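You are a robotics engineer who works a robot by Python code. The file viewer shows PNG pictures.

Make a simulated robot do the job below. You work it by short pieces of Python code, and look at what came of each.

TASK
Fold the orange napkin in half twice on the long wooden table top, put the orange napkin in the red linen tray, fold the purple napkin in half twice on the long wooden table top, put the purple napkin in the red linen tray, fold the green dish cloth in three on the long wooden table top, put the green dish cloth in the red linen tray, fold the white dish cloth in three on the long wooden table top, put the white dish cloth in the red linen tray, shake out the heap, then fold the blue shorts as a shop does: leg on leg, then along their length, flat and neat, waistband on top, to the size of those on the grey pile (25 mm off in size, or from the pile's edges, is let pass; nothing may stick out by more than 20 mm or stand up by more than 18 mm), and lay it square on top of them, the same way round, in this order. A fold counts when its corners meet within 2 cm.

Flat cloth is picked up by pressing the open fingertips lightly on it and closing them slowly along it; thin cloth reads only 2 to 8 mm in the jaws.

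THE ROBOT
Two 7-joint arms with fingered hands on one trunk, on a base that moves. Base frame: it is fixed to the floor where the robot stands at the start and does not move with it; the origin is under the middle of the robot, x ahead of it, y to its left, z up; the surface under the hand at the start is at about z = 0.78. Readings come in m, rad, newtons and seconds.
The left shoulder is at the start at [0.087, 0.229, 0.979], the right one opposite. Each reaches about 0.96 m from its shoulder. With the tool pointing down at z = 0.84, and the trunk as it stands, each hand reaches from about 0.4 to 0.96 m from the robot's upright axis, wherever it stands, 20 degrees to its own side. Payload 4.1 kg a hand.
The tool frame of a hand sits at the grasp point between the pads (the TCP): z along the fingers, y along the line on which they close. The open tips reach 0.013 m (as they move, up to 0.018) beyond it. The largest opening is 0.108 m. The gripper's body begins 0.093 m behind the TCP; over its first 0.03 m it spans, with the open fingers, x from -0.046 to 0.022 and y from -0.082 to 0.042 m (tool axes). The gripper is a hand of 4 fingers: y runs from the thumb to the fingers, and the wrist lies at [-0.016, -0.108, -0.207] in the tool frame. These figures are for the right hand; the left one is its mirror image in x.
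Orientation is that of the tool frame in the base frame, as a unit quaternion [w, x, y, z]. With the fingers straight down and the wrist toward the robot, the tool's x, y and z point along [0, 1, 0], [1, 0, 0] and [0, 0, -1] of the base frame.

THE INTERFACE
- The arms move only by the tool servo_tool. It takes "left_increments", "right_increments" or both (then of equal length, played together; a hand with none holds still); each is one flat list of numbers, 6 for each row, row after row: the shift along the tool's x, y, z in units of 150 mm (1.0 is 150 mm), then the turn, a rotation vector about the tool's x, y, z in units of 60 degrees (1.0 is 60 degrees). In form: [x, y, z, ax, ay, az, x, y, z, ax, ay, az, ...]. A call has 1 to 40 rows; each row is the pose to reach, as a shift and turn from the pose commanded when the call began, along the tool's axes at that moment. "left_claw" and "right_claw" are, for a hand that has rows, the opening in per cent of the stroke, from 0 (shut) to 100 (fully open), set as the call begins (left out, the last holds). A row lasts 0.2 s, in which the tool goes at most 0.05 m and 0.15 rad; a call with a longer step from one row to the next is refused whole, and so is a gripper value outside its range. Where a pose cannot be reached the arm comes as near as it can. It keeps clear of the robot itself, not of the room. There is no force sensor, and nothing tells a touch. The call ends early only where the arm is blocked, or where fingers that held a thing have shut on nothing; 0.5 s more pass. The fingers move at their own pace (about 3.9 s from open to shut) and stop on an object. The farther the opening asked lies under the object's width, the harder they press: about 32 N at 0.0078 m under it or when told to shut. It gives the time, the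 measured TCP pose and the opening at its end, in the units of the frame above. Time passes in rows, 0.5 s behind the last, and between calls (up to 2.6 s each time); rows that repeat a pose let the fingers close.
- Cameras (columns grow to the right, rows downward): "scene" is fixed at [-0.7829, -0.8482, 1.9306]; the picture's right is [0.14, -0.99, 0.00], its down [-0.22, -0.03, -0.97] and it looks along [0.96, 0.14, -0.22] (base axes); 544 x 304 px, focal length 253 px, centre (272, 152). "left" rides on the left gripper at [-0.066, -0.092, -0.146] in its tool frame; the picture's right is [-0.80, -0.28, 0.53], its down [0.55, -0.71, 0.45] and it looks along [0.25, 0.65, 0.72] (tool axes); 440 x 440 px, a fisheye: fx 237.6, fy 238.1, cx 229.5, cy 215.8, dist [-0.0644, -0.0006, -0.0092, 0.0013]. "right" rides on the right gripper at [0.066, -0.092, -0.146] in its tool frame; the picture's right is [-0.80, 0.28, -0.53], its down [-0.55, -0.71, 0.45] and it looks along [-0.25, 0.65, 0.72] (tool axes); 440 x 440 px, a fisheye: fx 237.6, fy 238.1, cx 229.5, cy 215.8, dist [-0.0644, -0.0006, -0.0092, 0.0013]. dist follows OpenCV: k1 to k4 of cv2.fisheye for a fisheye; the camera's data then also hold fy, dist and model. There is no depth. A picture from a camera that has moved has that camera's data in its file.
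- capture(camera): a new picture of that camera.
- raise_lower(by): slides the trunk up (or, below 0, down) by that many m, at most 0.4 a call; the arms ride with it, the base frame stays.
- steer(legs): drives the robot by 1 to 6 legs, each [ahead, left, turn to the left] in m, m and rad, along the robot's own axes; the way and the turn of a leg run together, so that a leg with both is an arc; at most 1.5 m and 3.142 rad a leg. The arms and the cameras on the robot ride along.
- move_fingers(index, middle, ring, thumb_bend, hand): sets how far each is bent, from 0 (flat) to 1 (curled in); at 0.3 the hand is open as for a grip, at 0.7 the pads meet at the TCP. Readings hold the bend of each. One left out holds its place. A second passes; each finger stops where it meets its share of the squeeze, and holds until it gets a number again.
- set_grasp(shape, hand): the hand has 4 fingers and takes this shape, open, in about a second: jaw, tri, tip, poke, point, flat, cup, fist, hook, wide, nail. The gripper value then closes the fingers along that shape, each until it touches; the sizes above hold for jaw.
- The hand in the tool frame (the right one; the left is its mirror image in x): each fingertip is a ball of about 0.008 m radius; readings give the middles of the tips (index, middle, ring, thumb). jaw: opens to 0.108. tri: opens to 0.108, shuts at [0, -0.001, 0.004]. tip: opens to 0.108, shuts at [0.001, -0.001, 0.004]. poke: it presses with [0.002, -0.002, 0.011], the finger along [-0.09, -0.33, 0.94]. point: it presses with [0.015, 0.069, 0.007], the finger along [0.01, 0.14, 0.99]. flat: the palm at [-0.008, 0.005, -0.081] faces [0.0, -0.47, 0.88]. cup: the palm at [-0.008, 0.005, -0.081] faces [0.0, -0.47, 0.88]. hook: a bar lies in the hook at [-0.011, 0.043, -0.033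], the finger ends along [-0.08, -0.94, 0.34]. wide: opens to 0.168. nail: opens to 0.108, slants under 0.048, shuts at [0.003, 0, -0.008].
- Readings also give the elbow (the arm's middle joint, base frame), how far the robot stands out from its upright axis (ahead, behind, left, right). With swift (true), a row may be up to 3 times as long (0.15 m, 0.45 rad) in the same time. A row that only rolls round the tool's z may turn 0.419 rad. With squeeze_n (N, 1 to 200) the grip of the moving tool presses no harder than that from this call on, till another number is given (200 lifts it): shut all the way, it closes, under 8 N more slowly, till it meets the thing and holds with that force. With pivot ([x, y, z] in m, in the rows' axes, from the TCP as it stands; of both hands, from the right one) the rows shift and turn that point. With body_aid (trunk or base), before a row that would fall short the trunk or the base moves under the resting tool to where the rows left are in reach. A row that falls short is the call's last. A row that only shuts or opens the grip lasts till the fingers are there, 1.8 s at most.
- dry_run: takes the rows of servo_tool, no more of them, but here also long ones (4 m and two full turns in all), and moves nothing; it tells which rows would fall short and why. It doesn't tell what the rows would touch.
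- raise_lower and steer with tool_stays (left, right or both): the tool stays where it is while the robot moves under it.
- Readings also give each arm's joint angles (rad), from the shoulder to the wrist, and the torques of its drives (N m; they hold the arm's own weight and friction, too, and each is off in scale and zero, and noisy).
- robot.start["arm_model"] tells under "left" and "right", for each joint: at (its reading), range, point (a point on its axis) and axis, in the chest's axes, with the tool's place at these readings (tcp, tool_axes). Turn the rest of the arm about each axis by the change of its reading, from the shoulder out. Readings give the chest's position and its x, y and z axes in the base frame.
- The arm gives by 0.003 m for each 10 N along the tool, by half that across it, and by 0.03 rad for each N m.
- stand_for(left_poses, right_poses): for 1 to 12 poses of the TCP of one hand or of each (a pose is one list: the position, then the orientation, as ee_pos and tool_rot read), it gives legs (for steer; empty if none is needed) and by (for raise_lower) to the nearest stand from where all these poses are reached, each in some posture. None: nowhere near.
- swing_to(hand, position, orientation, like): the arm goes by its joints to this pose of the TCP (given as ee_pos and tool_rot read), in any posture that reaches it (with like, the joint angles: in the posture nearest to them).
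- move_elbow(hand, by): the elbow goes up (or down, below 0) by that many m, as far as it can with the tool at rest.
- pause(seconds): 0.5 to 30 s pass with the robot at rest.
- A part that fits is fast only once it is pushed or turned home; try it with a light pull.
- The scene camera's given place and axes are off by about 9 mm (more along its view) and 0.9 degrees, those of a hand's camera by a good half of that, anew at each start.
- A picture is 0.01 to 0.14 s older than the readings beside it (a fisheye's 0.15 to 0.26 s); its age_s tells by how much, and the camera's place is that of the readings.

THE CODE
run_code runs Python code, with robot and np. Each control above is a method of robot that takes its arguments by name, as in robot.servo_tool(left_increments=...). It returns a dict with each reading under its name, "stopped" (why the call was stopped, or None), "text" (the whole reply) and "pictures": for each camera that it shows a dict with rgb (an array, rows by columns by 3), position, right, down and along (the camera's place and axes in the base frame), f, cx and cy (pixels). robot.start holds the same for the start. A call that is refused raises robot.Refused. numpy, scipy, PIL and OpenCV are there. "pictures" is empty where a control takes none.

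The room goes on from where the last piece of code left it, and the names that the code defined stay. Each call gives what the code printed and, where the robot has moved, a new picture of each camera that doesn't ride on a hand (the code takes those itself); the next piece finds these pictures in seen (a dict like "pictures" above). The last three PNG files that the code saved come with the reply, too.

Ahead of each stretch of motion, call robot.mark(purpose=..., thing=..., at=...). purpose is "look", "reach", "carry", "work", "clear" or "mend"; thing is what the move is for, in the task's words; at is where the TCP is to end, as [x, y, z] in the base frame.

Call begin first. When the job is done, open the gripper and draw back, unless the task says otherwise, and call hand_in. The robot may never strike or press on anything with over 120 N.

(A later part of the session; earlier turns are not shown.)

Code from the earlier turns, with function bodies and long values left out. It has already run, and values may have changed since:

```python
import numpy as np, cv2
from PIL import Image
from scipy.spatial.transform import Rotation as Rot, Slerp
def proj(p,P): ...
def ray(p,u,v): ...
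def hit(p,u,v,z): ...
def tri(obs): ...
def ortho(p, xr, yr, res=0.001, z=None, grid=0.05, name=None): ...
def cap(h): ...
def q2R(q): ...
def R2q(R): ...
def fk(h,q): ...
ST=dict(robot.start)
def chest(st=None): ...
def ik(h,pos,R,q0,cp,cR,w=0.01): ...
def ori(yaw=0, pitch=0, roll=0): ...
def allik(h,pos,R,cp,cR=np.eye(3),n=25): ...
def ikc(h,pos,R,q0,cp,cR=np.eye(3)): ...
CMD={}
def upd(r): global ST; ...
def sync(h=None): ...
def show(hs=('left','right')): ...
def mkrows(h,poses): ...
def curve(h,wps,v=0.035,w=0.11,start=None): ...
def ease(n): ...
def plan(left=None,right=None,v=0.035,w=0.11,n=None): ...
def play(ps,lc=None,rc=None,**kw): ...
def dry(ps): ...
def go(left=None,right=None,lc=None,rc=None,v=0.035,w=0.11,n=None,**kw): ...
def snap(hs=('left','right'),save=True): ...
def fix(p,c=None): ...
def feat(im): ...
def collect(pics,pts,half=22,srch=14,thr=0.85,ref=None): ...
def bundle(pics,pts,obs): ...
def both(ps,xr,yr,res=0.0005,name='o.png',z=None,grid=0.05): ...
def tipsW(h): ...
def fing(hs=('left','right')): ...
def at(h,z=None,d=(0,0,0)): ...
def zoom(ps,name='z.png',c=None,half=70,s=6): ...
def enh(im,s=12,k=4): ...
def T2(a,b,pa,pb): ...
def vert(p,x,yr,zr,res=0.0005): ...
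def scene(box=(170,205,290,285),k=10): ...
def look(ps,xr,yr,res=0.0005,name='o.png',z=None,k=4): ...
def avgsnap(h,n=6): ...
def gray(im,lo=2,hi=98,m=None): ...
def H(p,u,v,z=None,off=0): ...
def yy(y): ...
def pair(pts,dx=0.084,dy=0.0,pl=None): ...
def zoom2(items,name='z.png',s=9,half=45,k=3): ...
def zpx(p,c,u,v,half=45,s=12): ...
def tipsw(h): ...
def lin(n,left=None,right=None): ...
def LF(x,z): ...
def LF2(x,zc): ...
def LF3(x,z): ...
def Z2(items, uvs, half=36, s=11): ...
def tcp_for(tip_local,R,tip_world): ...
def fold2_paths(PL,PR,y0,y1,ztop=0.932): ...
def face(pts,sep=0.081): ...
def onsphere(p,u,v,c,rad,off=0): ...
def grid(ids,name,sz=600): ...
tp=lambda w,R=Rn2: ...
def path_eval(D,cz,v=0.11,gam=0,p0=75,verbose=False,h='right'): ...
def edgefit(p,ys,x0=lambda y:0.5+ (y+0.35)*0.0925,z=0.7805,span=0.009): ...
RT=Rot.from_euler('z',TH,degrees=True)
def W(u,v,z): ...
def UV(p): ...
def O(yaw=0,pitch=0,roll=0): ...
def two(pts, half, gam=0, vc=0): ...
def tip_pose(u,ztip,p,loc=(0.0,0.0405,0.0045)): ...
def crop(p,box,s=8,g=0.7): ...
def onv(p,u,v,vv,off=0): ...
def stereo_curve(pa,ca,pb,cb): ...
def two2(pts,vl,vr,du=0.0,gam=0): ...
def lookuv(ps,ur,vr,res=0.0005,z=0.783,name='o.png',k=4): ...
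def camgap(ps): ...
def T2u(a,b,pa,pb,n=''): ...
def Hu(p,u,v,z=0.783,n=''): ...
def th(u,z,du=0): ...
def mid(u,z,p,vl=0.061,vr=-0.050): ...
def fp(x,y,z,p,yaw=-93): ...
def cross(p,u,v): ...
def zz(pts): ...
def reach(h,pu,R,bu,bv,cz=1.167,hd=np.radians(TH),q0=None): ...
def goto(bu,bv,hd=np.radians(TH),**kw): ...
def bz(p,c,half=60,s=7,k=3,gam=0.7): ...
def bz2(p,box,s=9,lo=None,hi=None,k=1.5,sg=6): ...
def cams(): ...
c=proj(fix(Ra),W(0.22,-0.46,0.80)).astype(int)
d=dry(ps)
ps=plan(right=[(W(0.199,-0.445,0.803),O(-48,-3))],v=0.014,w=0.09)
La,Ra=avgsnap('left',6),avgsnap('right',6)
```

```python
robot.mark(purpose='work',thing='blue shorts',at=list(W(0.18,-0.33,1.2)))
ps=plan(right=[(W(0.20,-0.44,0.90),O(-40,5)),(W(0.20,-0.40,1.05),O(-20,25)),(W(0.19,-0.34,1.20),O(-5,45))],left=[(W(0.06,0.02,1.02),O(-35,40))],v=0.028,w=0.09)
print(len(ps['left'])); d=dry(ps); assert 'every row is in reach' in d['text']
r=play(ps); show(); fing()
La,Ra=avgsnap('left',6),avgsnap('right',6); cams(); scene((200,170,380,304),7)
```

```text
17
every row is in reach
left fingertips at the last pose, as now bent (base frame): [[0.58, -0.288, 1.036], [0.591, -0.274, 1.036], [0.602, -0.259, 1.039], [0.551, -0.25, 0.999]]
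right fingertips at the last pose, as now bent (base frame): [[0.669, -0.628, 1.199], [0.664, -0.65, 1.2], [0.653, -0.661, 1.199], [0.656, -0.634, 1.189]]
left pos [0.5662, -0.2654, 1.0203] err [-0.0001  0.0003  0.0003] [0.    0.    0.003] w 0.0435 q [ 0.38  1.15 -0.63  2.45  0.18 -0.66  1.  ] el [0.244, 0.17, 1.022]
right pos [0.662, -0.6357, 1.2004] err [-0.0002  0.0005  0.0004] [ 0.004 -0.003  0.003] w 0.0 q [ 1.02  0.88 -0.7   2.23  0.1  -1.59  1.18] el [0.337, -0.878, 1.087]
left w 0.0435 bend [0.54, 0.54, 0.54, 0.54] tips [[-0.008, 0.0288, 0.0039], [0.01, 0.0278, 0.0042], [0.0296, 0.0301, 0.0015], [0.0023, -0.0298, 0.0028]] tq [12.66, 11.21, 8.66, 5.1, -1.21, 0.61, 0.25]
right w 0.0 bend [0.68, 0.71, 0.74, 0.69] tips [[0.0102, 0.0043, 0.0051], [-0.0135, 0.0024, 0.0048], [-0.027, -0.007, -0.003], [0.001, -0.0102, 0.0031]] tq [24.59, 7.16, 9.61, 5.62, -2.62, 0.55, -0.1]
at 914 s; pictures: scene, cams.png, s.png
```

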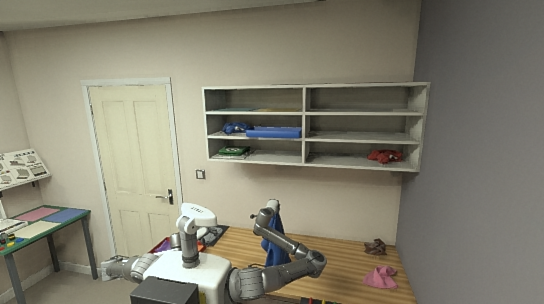

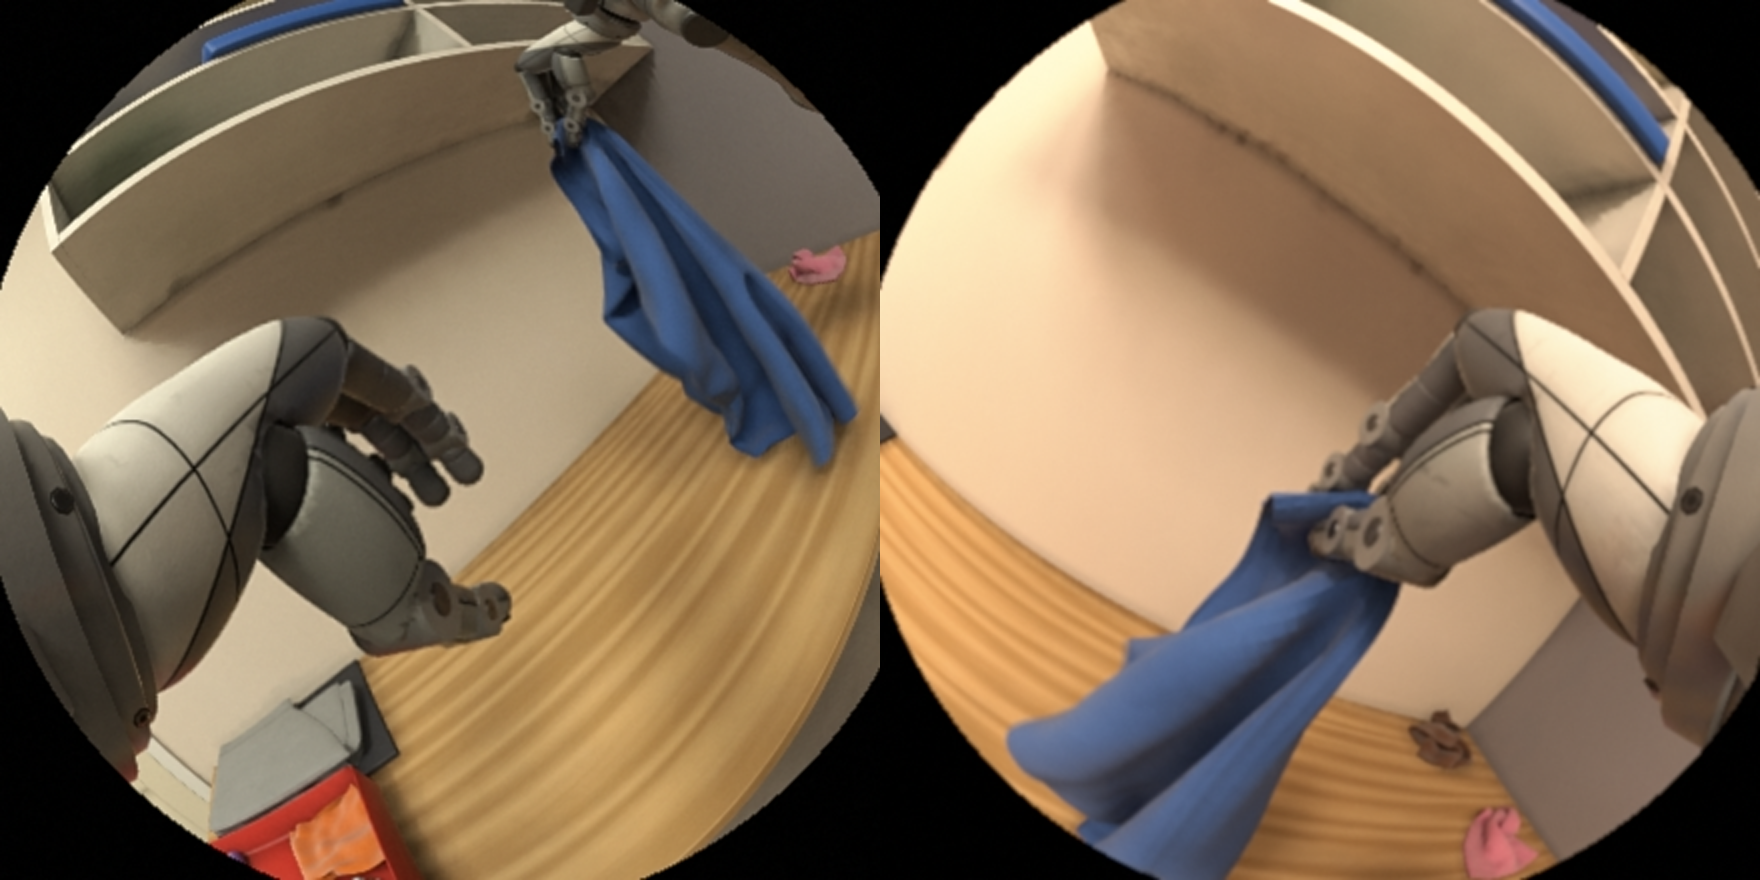

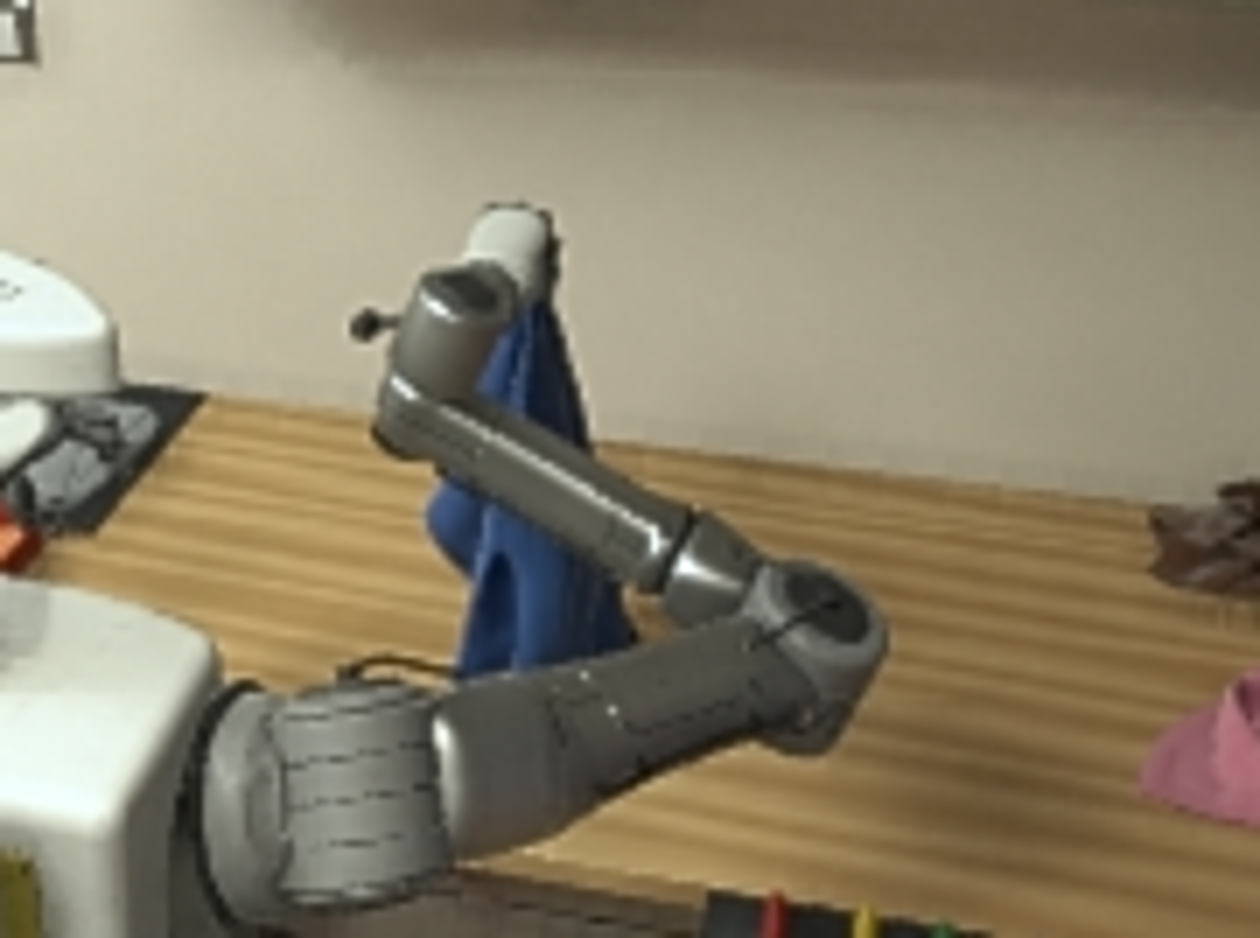

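```python
def upright(p,c,fov=(0.5,0.6),res=0.0006,gray=True,k=1.2,gam=0.8):
    # virtual upright pinhole view from the camera's place toward c; scale res m/px at the distance of c
    q=fix(p); o=np.array(q['position']); d=np.array(c)-o; D=np.linalg.norm(d); d/=D
    rt=np.cross(d,[0,0,1]); rt/=np.linalg.norm(rt); dn=np.cross(d,rt)
    xs=np.arange(-fov[0]/2,fov[0]/2,res); ys=np.arange(-fov[1]/2,fov[1]/2,res); X,Y=np.meshgrid(xs,ys)
    P=np.array(c)+X[...,None]*rt+Y[...,None]*dn
    uv=proj(q,P).astype(np.float32); im=cv2.remap(np.ascontiguousarray(p['rgb']),uv[...,0],uv[...,1],cv2.INTER_CUBIC).astype(np.float32)
    m=(im[...,2]>im[...,0]+15)
    if gray and m.sum()>100:
        g=im.mean(2); hi=np.percentile(g[m],99.7); lo=np.percentile(g[m],0.5)*0.7
        gg=np.clip((g-lo)/(hi-lo),0,1.15)**gam; s=D/237/res*2.0
        gg=gg+k*(gg-cv2.GaussianBlur(gg,(0,0),s)); out=np.clip(gg*215,0,255)[...,None]*np.ones(3)
        mm=cv2.GaussianBlur(m.astype(np.float32),(0,0),1.5)[...,None]; im=out*mm+im*(1-mm)
    V=dict(o=o,c=np.array(c),rt=rt,dn=dn,res=res,fov=fov,p=p)
    return np.clip(im,0,255).astype(np.uint8),V
def vray(V,x,y):
    P=V['c']+(x*V['res']-V['fov'][0]/2)*V['rt']+(y*V['res']-V['fov'][1]/2)*V['dn']; d=P-V['o']; return V['o'],d/np.linalg.norm(d)
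def vtri(*items,n=''):
    A=np.zeros((3,3)); b=np.zeros(3); rs=[vray(*it) for it in items]
    for o,d in rs: M=np.eye(3)-np.outer(d,d); A+=M; b+=M@o
    X=np.linalg.solve(A,b); e=[round(float(np.linalg.norm(np.cross(X-o,d))),4) for o,d in rs]; print(n,np.round(UV(X),4),e); return UV(X)
def vproj(V,X):
    d=np.array(X)-V['o']; n=V['c']-V['o']; P=V['o']+d*(n@n)/(d@n)-V['c']; return np.array([(P@V['rt']+V['fov'][0]/2)/V['res'],(P@V['dn']+V['fov'][1]/2)/V['res']])
La,Ra=avgsnap('left',24),avgsnap('right',24); H1=[La,Ra]
a,V1=upright(La,W(0.19,-0.34,1.0),(0.4,0.56),0.0005)
Image.fromarray(a).save('z.png')
Image.fromarray(bz2(Ra,(50,230,270,440),s=5)).save('z2.png')
```

```text
at 915 s; pictures: z.png, z2.png
```

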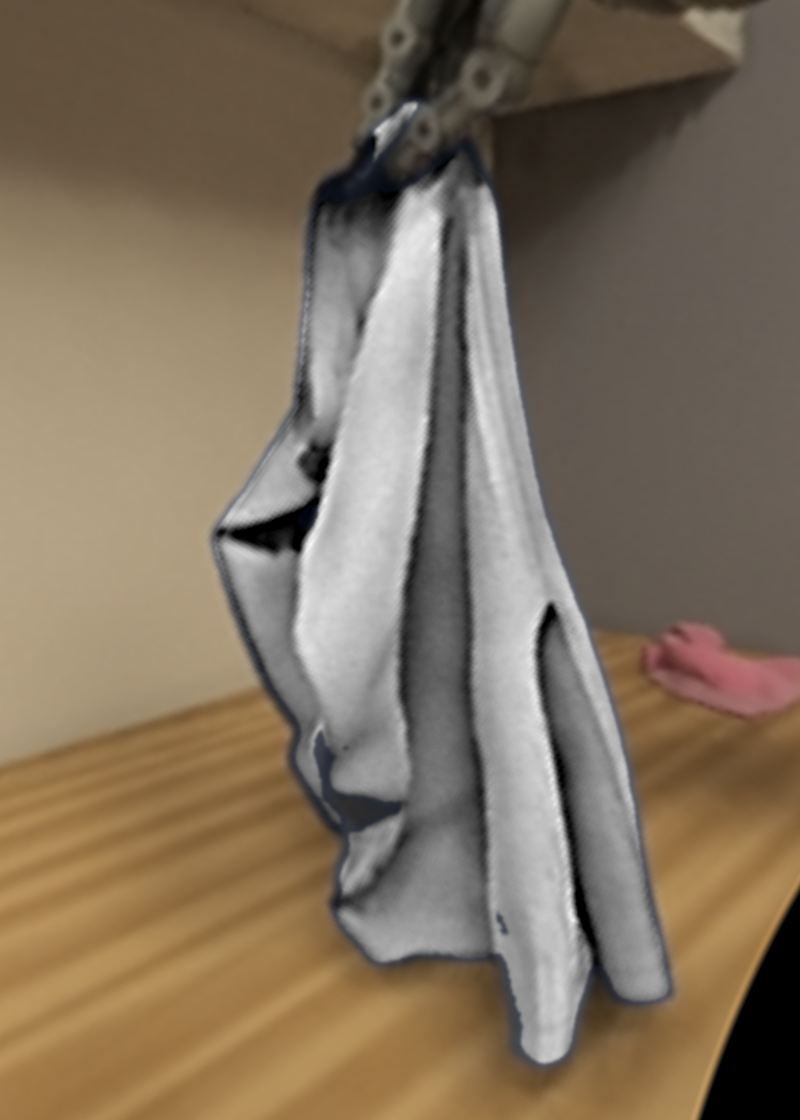

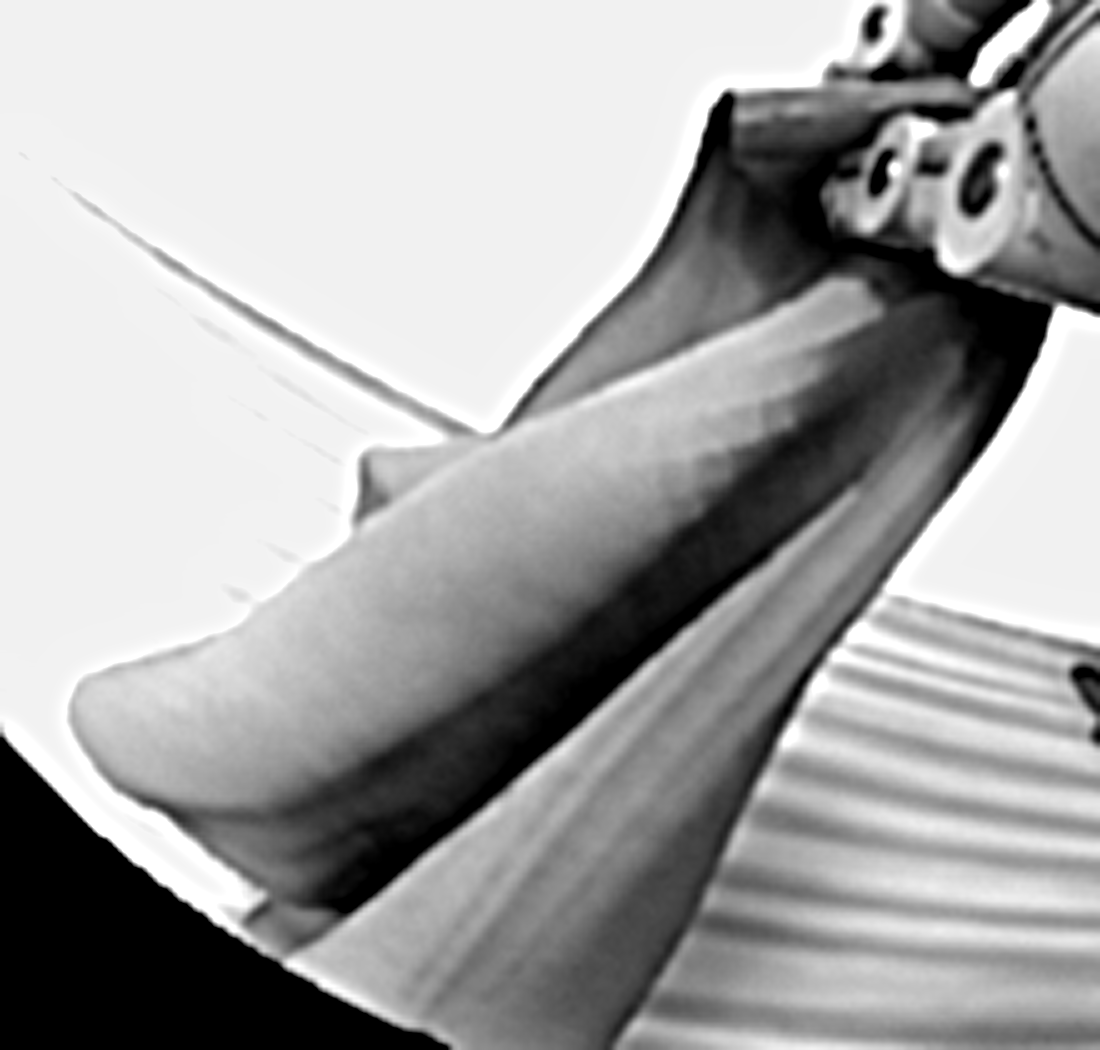

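```python
robot.mark(purpose='work',thing='blue shorts',at=list(W(0.16,-0.27,1.38)))
r=upd(robot.raise_lower(by=0.18)); sync(); print(r['stopped']); show()
ps=plan(right=[(W(0.17,-0.28,1.38),O(60,50))],v=0.028,w=0.08)
print(len(ps['right'])); d=dry(ps); assert 'every row is in reach' in d['text']
r=play(ps); show()
La,Ra=avgsnap('left',16),avgsnap('right',16); cams()
a,V1=upright(La,W(0.17,-0.28,1.13),(0.4,0.66),0.0006)
Image.fromarray(a).save('z.png')
```

```text
None
left pos [0.5661, -0.2654, 1.2001] err [0. 0. 0.] [0. 0. 0.] w 0.0435 q [ 0.39  1.15 -0.63  2.45  0.18 -0.66  1.01] el [0.244, 0.171, 1.203]
right pos [0.6622, -0.6352, 1.3794] err [0. 0. 0.] [0. 0. 0.] w 0.0 q [ 1.02  0.88 -0.7   2.23  0.1  -1.59  1.18] el [0.336, -0.879, 1.267]
16
every row is in reach
right fingertips at the last pose, as now bent (base frame): [[0.643, -0.564, 1.381], [0.662, -0.579, 1.38], [0.665, -0.597, 1.378], [0.644, -0.578, 1.371]]
left pos [0.566, -0.2659, 1.2007] err [-0.0001 -0.0005  0.0006] [ 0.    -0.001 -0.002] w 0.0435 q [ 0.39  1.15 -0.63  2.45  0.18 -0.66  1.01] el [0.245, 0.171, 1.203]
right pos [0.6476, -0.5762, 1.3808] err [-0.0003 -0.0016  0.0008] [-0.003  0.007 -0.002] w 0.0 q [ 0.97  1.21 -0.57  2.03  1.76 -0.41 -0.12] el [0.255, -0.956, 1.327]
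at 927 s; pictures: scene, cams.png, z.png
```

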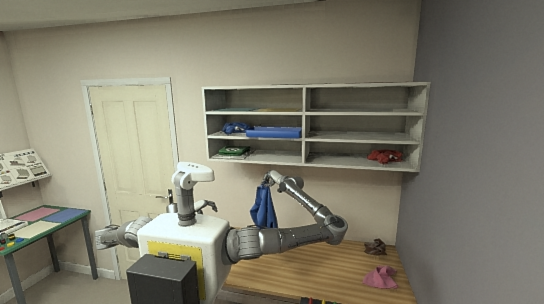

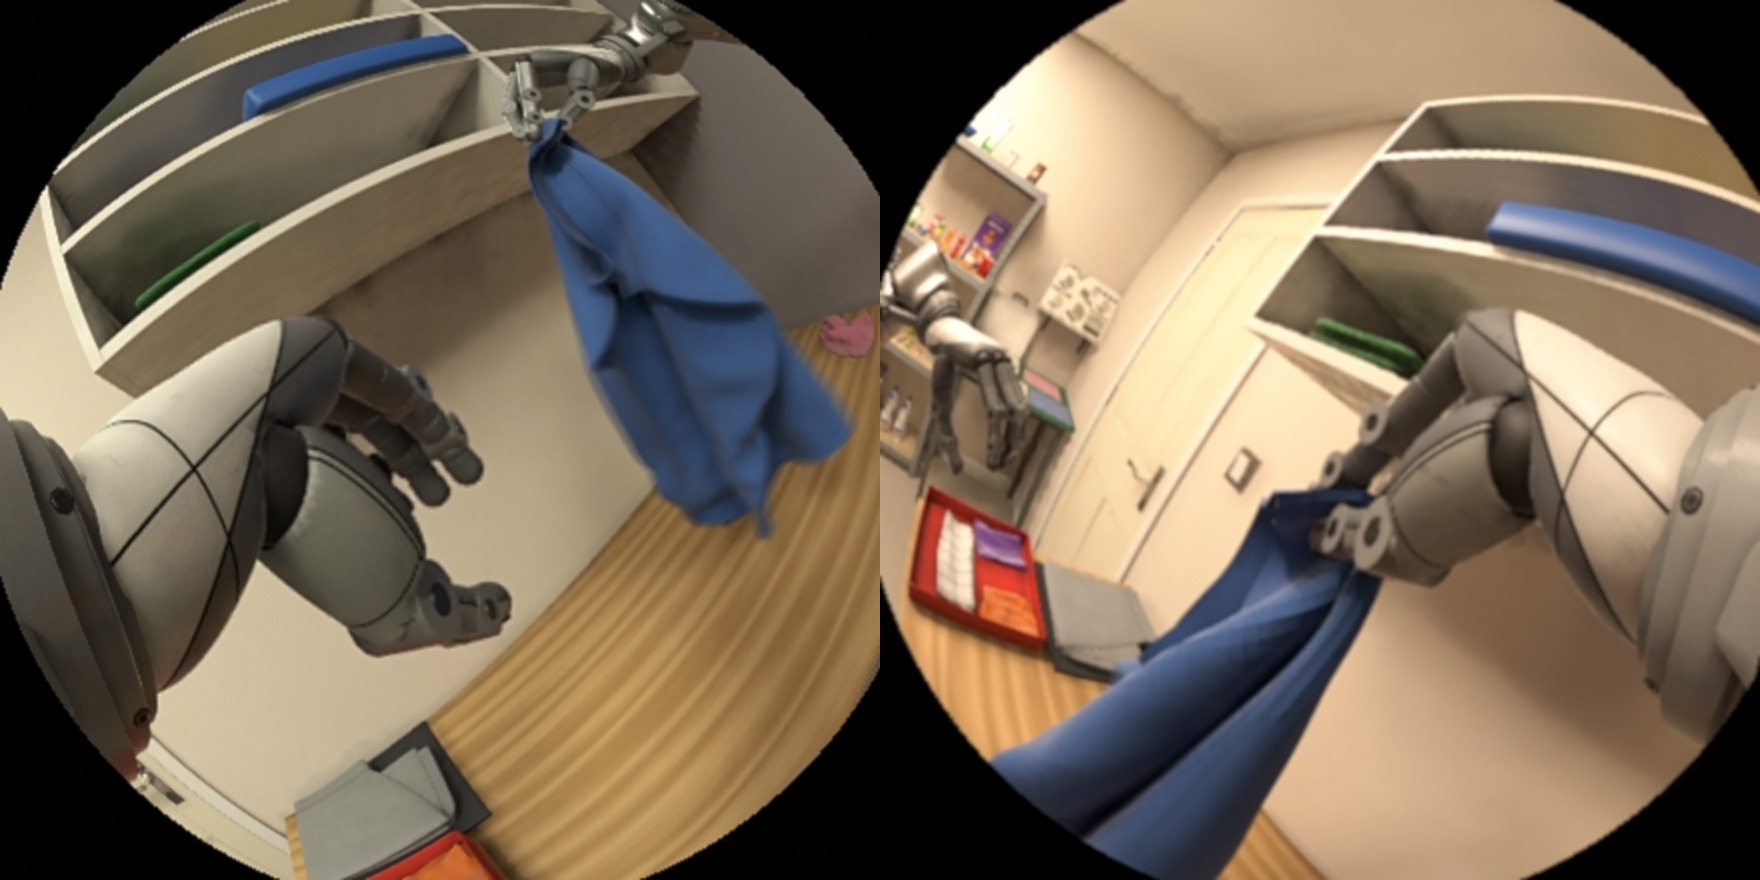

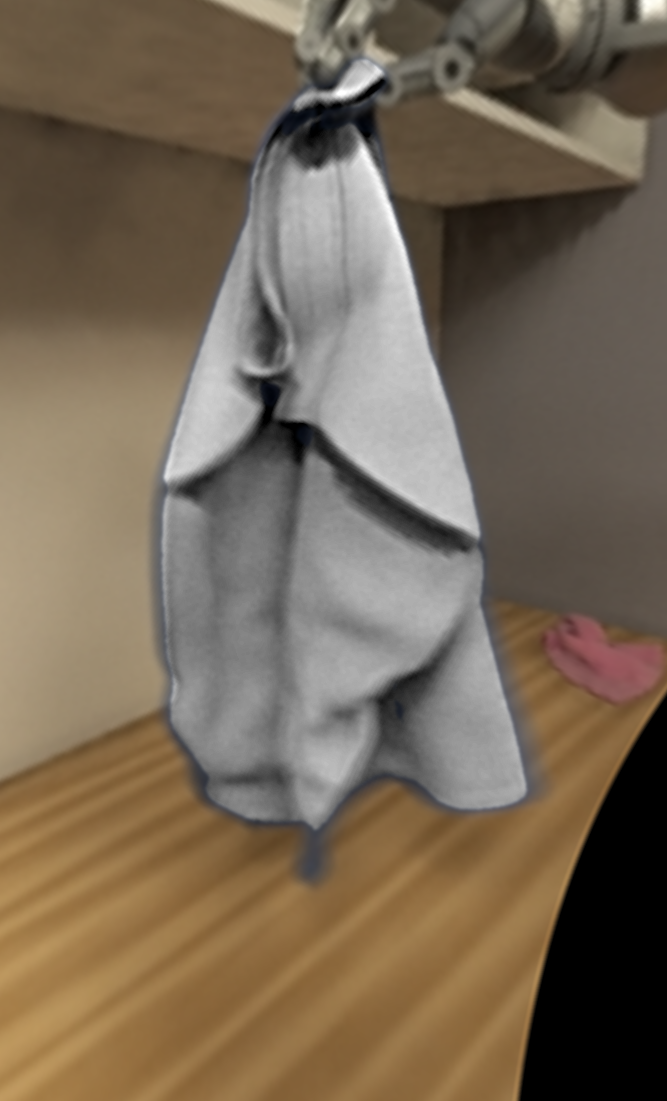

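```python
r=upd(robot.pause(seconds=2))
La,Ra=avgsnap('left',16),avgsnap('right',16); H2=[La,Ra]
a,V1=upright(La,W(0.17,-0.26,1.24),(0.3,0.36),0.0003)
b,V2=upright(Ra,W(0.17,-0.26,1.24),(0.3,0.36),0.0003)
Image.fromarray(a).save('z.png'); Image.fromarray(bz2(Ra,(50,230,270,440),s=5)).save('z2.png'); scene((220,160,310,240),12)
```

```text
at 929 s; pictures: scene, z.png, z2.png, s.png
```

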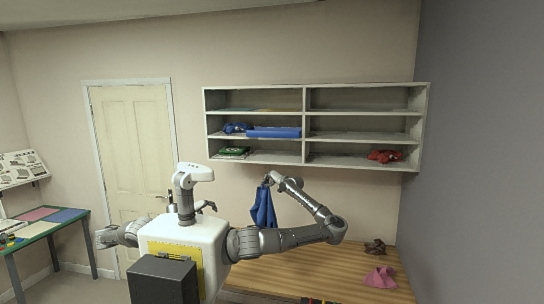

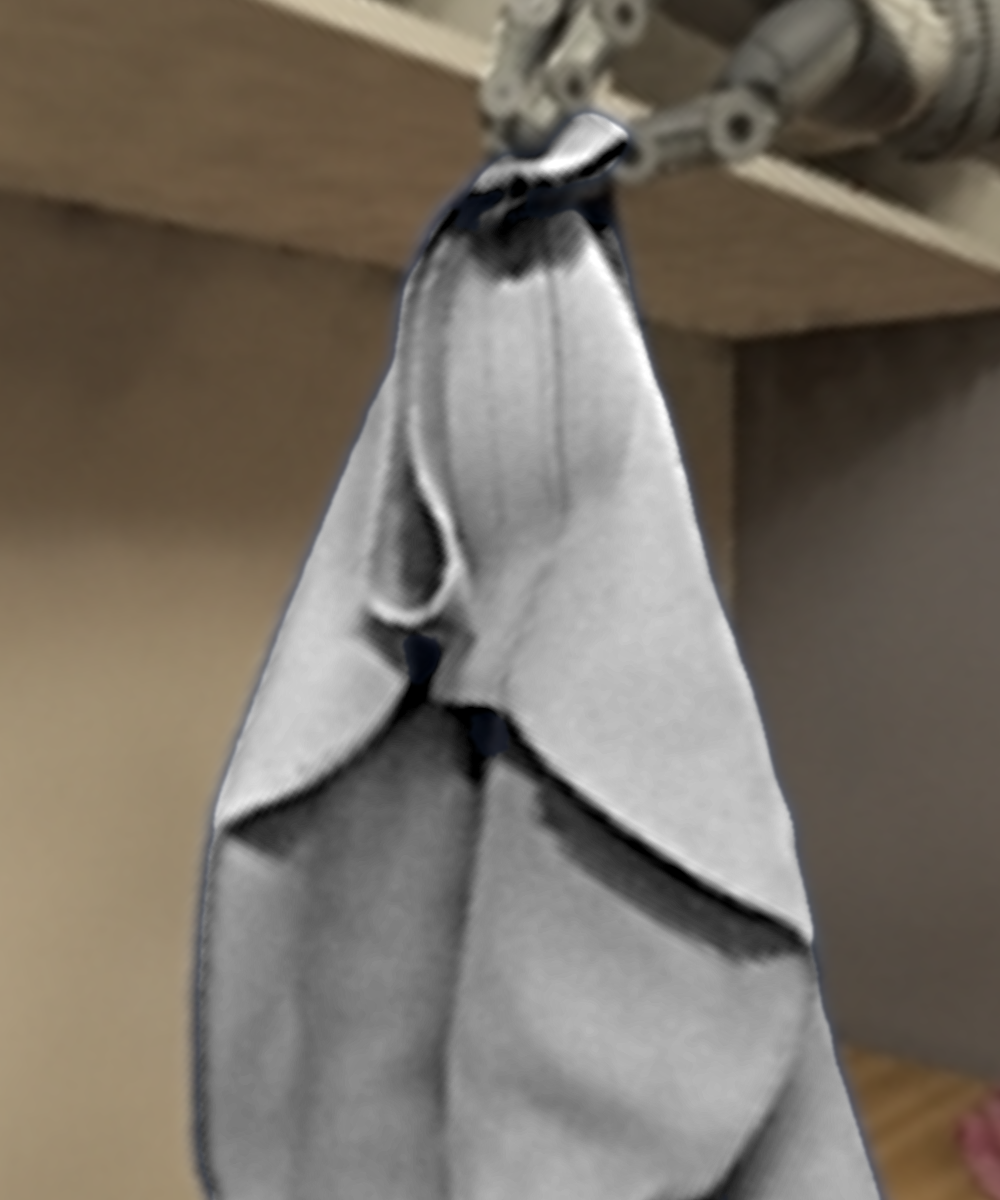

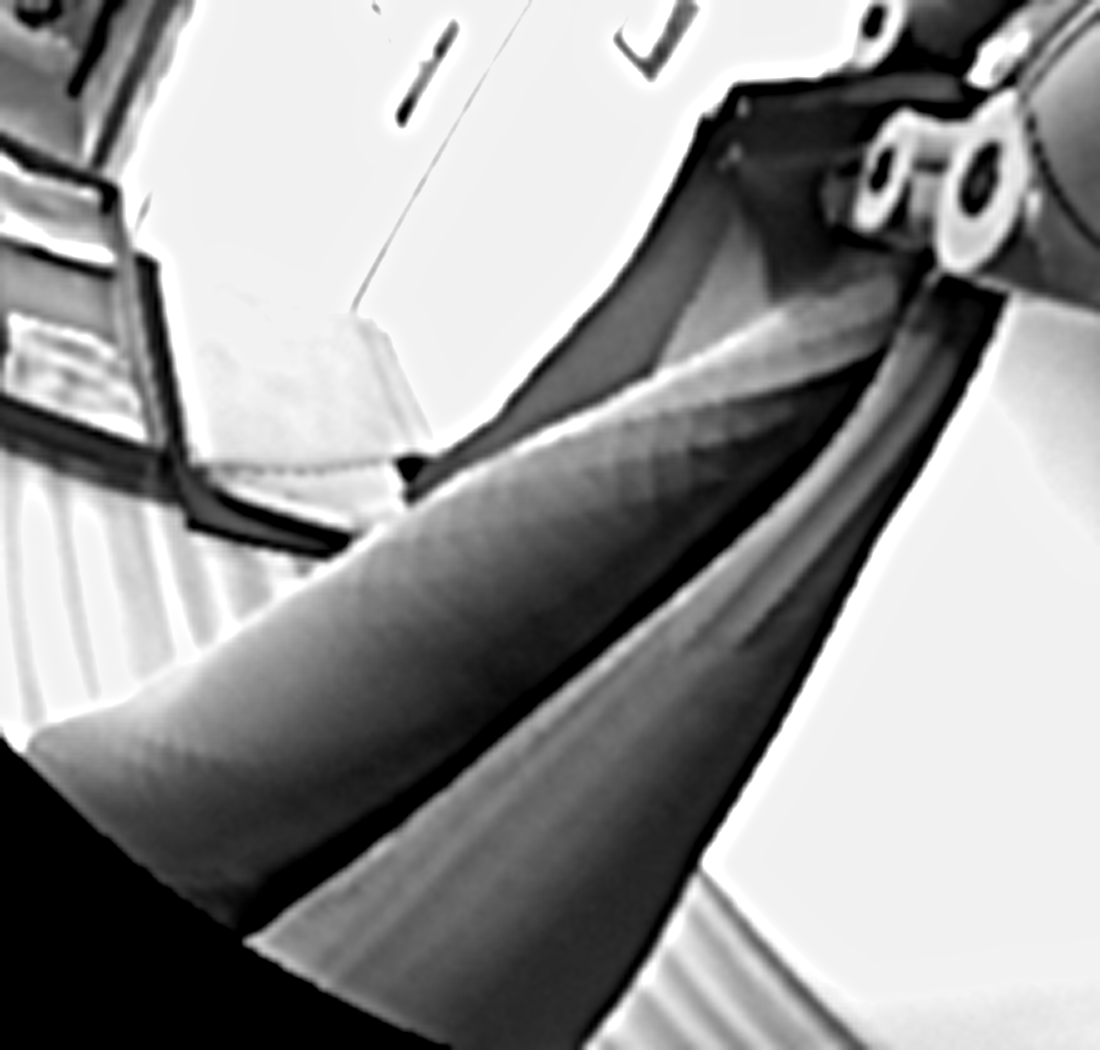

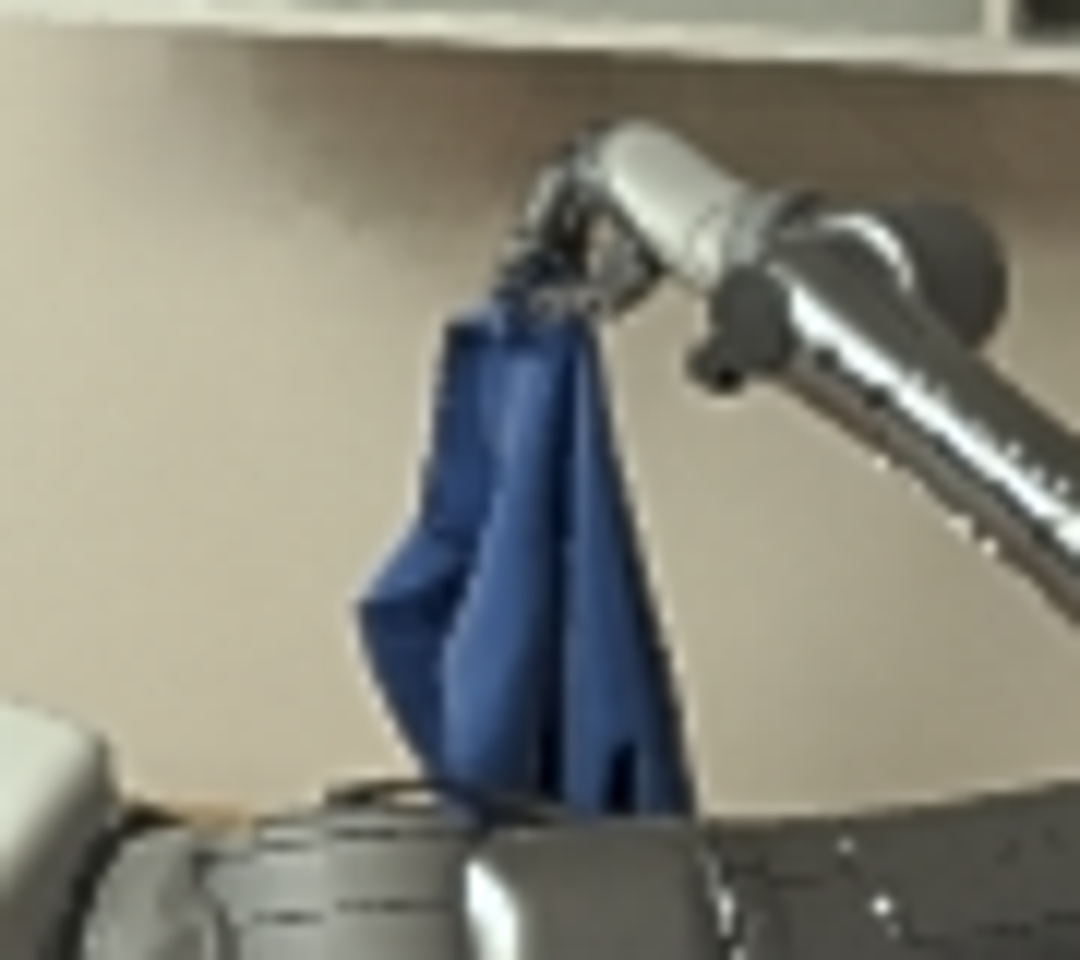

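```python
def avgscene(n=8):
    ps_=[robot.capture(camera='scene')['pictures']['scene'] for i in range(n)]
    S=ps_[-1]; S['rgb']=np.mean([q['rgb'].astype(np.float32) for q in ps_],0).round().astype(np.uint8); return S
S=avgscene(16)
print('tcp in scene',proj(S,np.array(ST['right_ee_pos'])),(proj(S,np.array(ST['right_ee_pos']))-[220,160]+0.5)*12)
print('tcp in V1',vproj(V1,np.array(ST['right_ee_pos'])))
o,d=vray(V1,400,615)
for t in np.arange(0.30,0.50,0.02):
    X=o+d*t; print(round(t,2),np.round(UV(X),3),np.round((proj(S,X)-[220,160]+0.5)*12),np.round((proj(fix(Ra),X)-[50,230]+0.5)*5))
print(UV(o),RT.inv().apply(d))
```

```text
tcp in scene [261.4127 186.8924] [502.9518 328.7086]
tcp in V1 [544.9927 141.4093]
0.3 [ 0.102 -0.151  1.242] [222. 612.] [125. 226.]
0.32 [ 0.117 -0.165  1.241] [258. 604.] [177. 281.]
0.34 [ 0.131 -0.179  1.24 ] [294. 597.] [233. 337.]
0.36 [ 0.145 -0.193  1.239] [329. 590.] [293. 393.]
0.38 [ 0.159 -0.207  1.238] [363. 583.] [356. 448.]
0.4 [ 0.173 -0.221  1.237] [398. 576.] [423. 502.]
0.42 [ 0.188 -0.235  1.236] [431. 569.] [491. 554.]
0.44 [ 0.202 -0.249  1.235] [465. 562.] [561. 603.]
0.46 [ 0.216 -0.263  1.234] [498. 555.] [632. 649.]
0.48 [ 0.23  -0.277  1.233] [530. 549.] [702. 692.]
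[-0.1108  0.0594  1.2571] [ 0.7106 -0.7017 -0.0507]
at 929 s; pictures: none, as the robot has not moved
```

```python
J=np.array([0.182,-0.230,1.236])
RL=O(-45,75); zl=RT.inv().apply(RL.apply([0,0,1]))
robot.mark(purpose='reach',thing='blue shorts',at=list(W(*J)))
p1=J-0.09*zl
ps=plan(left=[(W(*p1),RL)],v=0.025,w=0.08)
print(p1,len(ps['left'])); d=dry(ps); assert 'every row is in reach' in d['text']
r=play(ps,lc=45); show()
La,Ra=avgsnap('left',16),avgsnap('right',16); H3=[La,Ra]; cams()
a,V3=upright(La,W(*J),(0.2,0.24),0.0002)
Image.fromarray(a).save('z.png')
```

```text
[ 0.1205 -0.1685  1.2593] 10
every row is in reach
left fingertips at the last pose, as now bent (base frame): [[0.609, -0.473, 1.286], [0.623, -0.462, 1.286], [0.636, -0.448, 1.288], [0.607, -0.454, 1.229]]
left pos [0.6085, -0.4592, 1.2589] err [-0.0005 -0.0002 -0.0004] [ 0.003 -0.001 -0.001] w 0.0479 q [ 0.42  0.35 -0.61  2.04 -0.25 -0.2   0.79] el [0.282, -0.064, 1.025]
right pos [0.6475, -0.5767, 1.3805] err [-0.0004 -0.0021  0.0005] [-0.     0.002 -0.004] w 0.0 q [ 0.97  1.21 -0.57  2.03  1.74 -0.4  -0.11] el [0.255, -0.956, 1.326]
at 933 s; pictures: scene, cams.png, z.png
```

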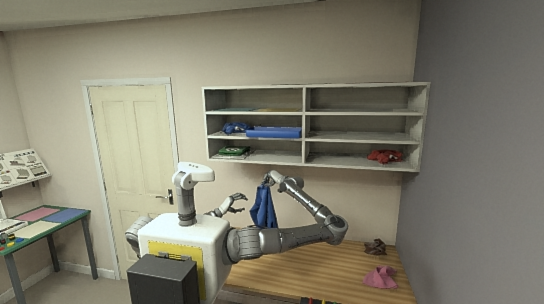

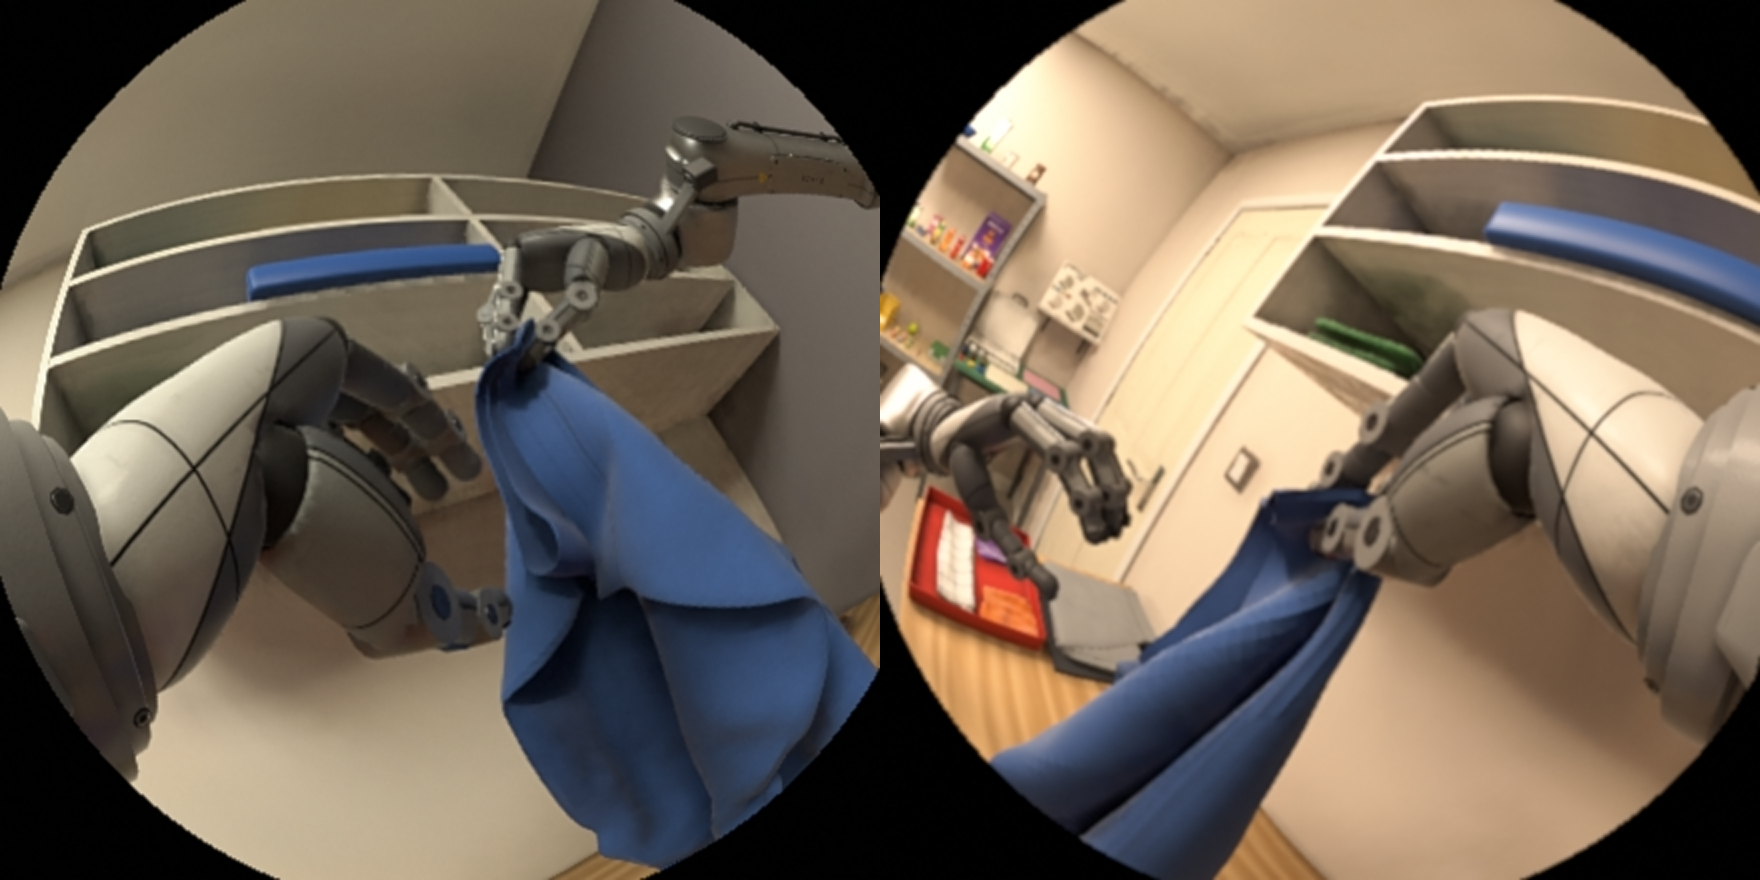

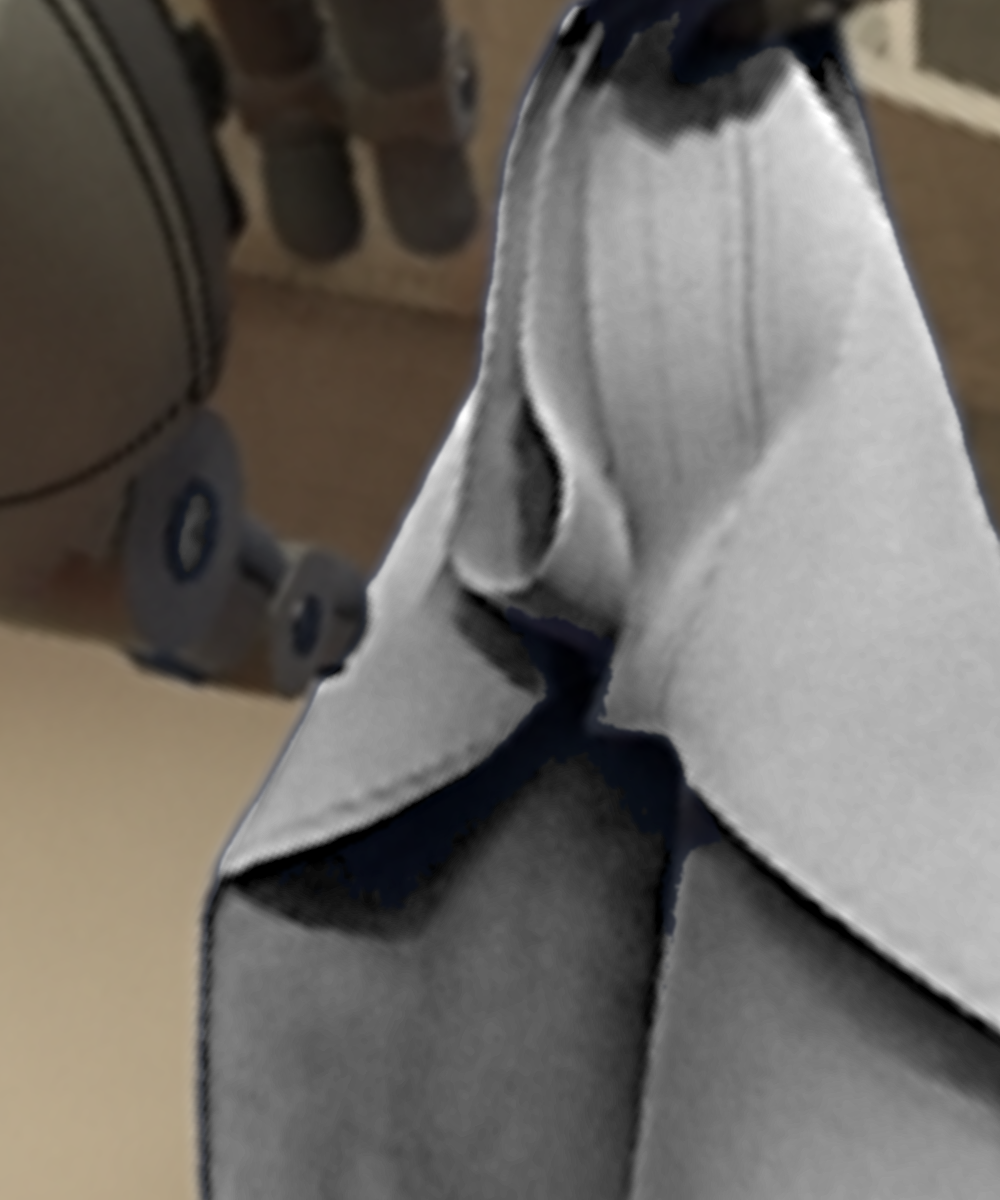

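```python
tip=vtri((V1,368,607),(V3,451,556),n='J tip'); vtri((V1,412,620),(V3,507,591),n='J bottom'); vtri((V1,455,560),(V3,563,490),n='J right')
vtri((V1,430,700),(V3,598,722),n='near end'); vtri((V1,408,680),(V3,545,690),n='far kink'); vtri((V1,222,830),(V3,222,877),n='far turn'); vtri((V1,500,712),(V3,668,735),n='near seam end')
vtri((V1,468,635),(V3,630,610),n='J back')
print(UV(V3['o']))
```

```text
J tip [ 0.1778 -0.215   1.2413] [0.0025, 0.0025]
J bottom [ 0.1719 -0.2251  1.236 ] [0.0008, 0.0008]
J right [ 0.1577 -0.2283  1.2534] [0.0013, 0.0013]
near end [ 0.2047 -0.2675  1.2092] [0.0029, 0.0029]
far kink [ 0.1961 -0.2484  1.2168] [0.002, 0.002]
far turn [ 0.1987 -0.1788  1.1809] [0.0019, 0.0019]
near seam end [ 0.1702 -0.2615  1.2076] [0.0017, 0.0017]
J back [ 0.1759 -0.2551  1.232 ] [0.0032, 0.0032]
[-0.0431 -0.0975  1.2115]
at 933 s; pictures: none, as the robot has not moved
```

```python
RL=O(-52,78)*Rot.from_euler('z',-35,degrees=True); zl=RT.inv().apply(RL.apply([0,0,1]))
J=np.array([0.168,-0.228,1.239])
ps=plan(left=[(W(*(J-0.032*zl)),RL)],v=0.015,w=0.08)
d=dry(ps); assert 'every row is in reach' in d['text']
r=play(ps,lc=32); show(('left',))
La,Ra=avgsnap('left',16),avgsnap('right',16); H4=[La,Ra]; cams()
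a,V4=upright(La,W(*J),(0.16,0.18),0.00016)
Image.fromarray(a).save('z.png')
print(np.round([UV(t) for t in tipsw('left')],3))
```

```text
every row is in reach
left fingertips at the last pose, as now bent (base frame): [[0.648, -0.5, 1.275], [0.66, -0.489, 1.265], [0.67, -0.476, 1.256], [0.618, -0.503, 1.217]]
left pos [0.633, -0.4963, 1.2451] err [-0.0009 -0.     -0.0006] [ 0.003  0.002 -0.001] w 0.0343 q [ 0.34 -0.03 -0.49  1.96 -0.2  -0.38  0.94] el [0.234, -0.197, 0.993]
[[ 0.16  -0.207  1.269]
 [ 0.17  -0.195  1.259]
 [ 0.178 -0.181  1.25 ]
 [ 0.137 -0.21   1.224]]
at 935 s; pictures: scene, cams.png, z.png
```

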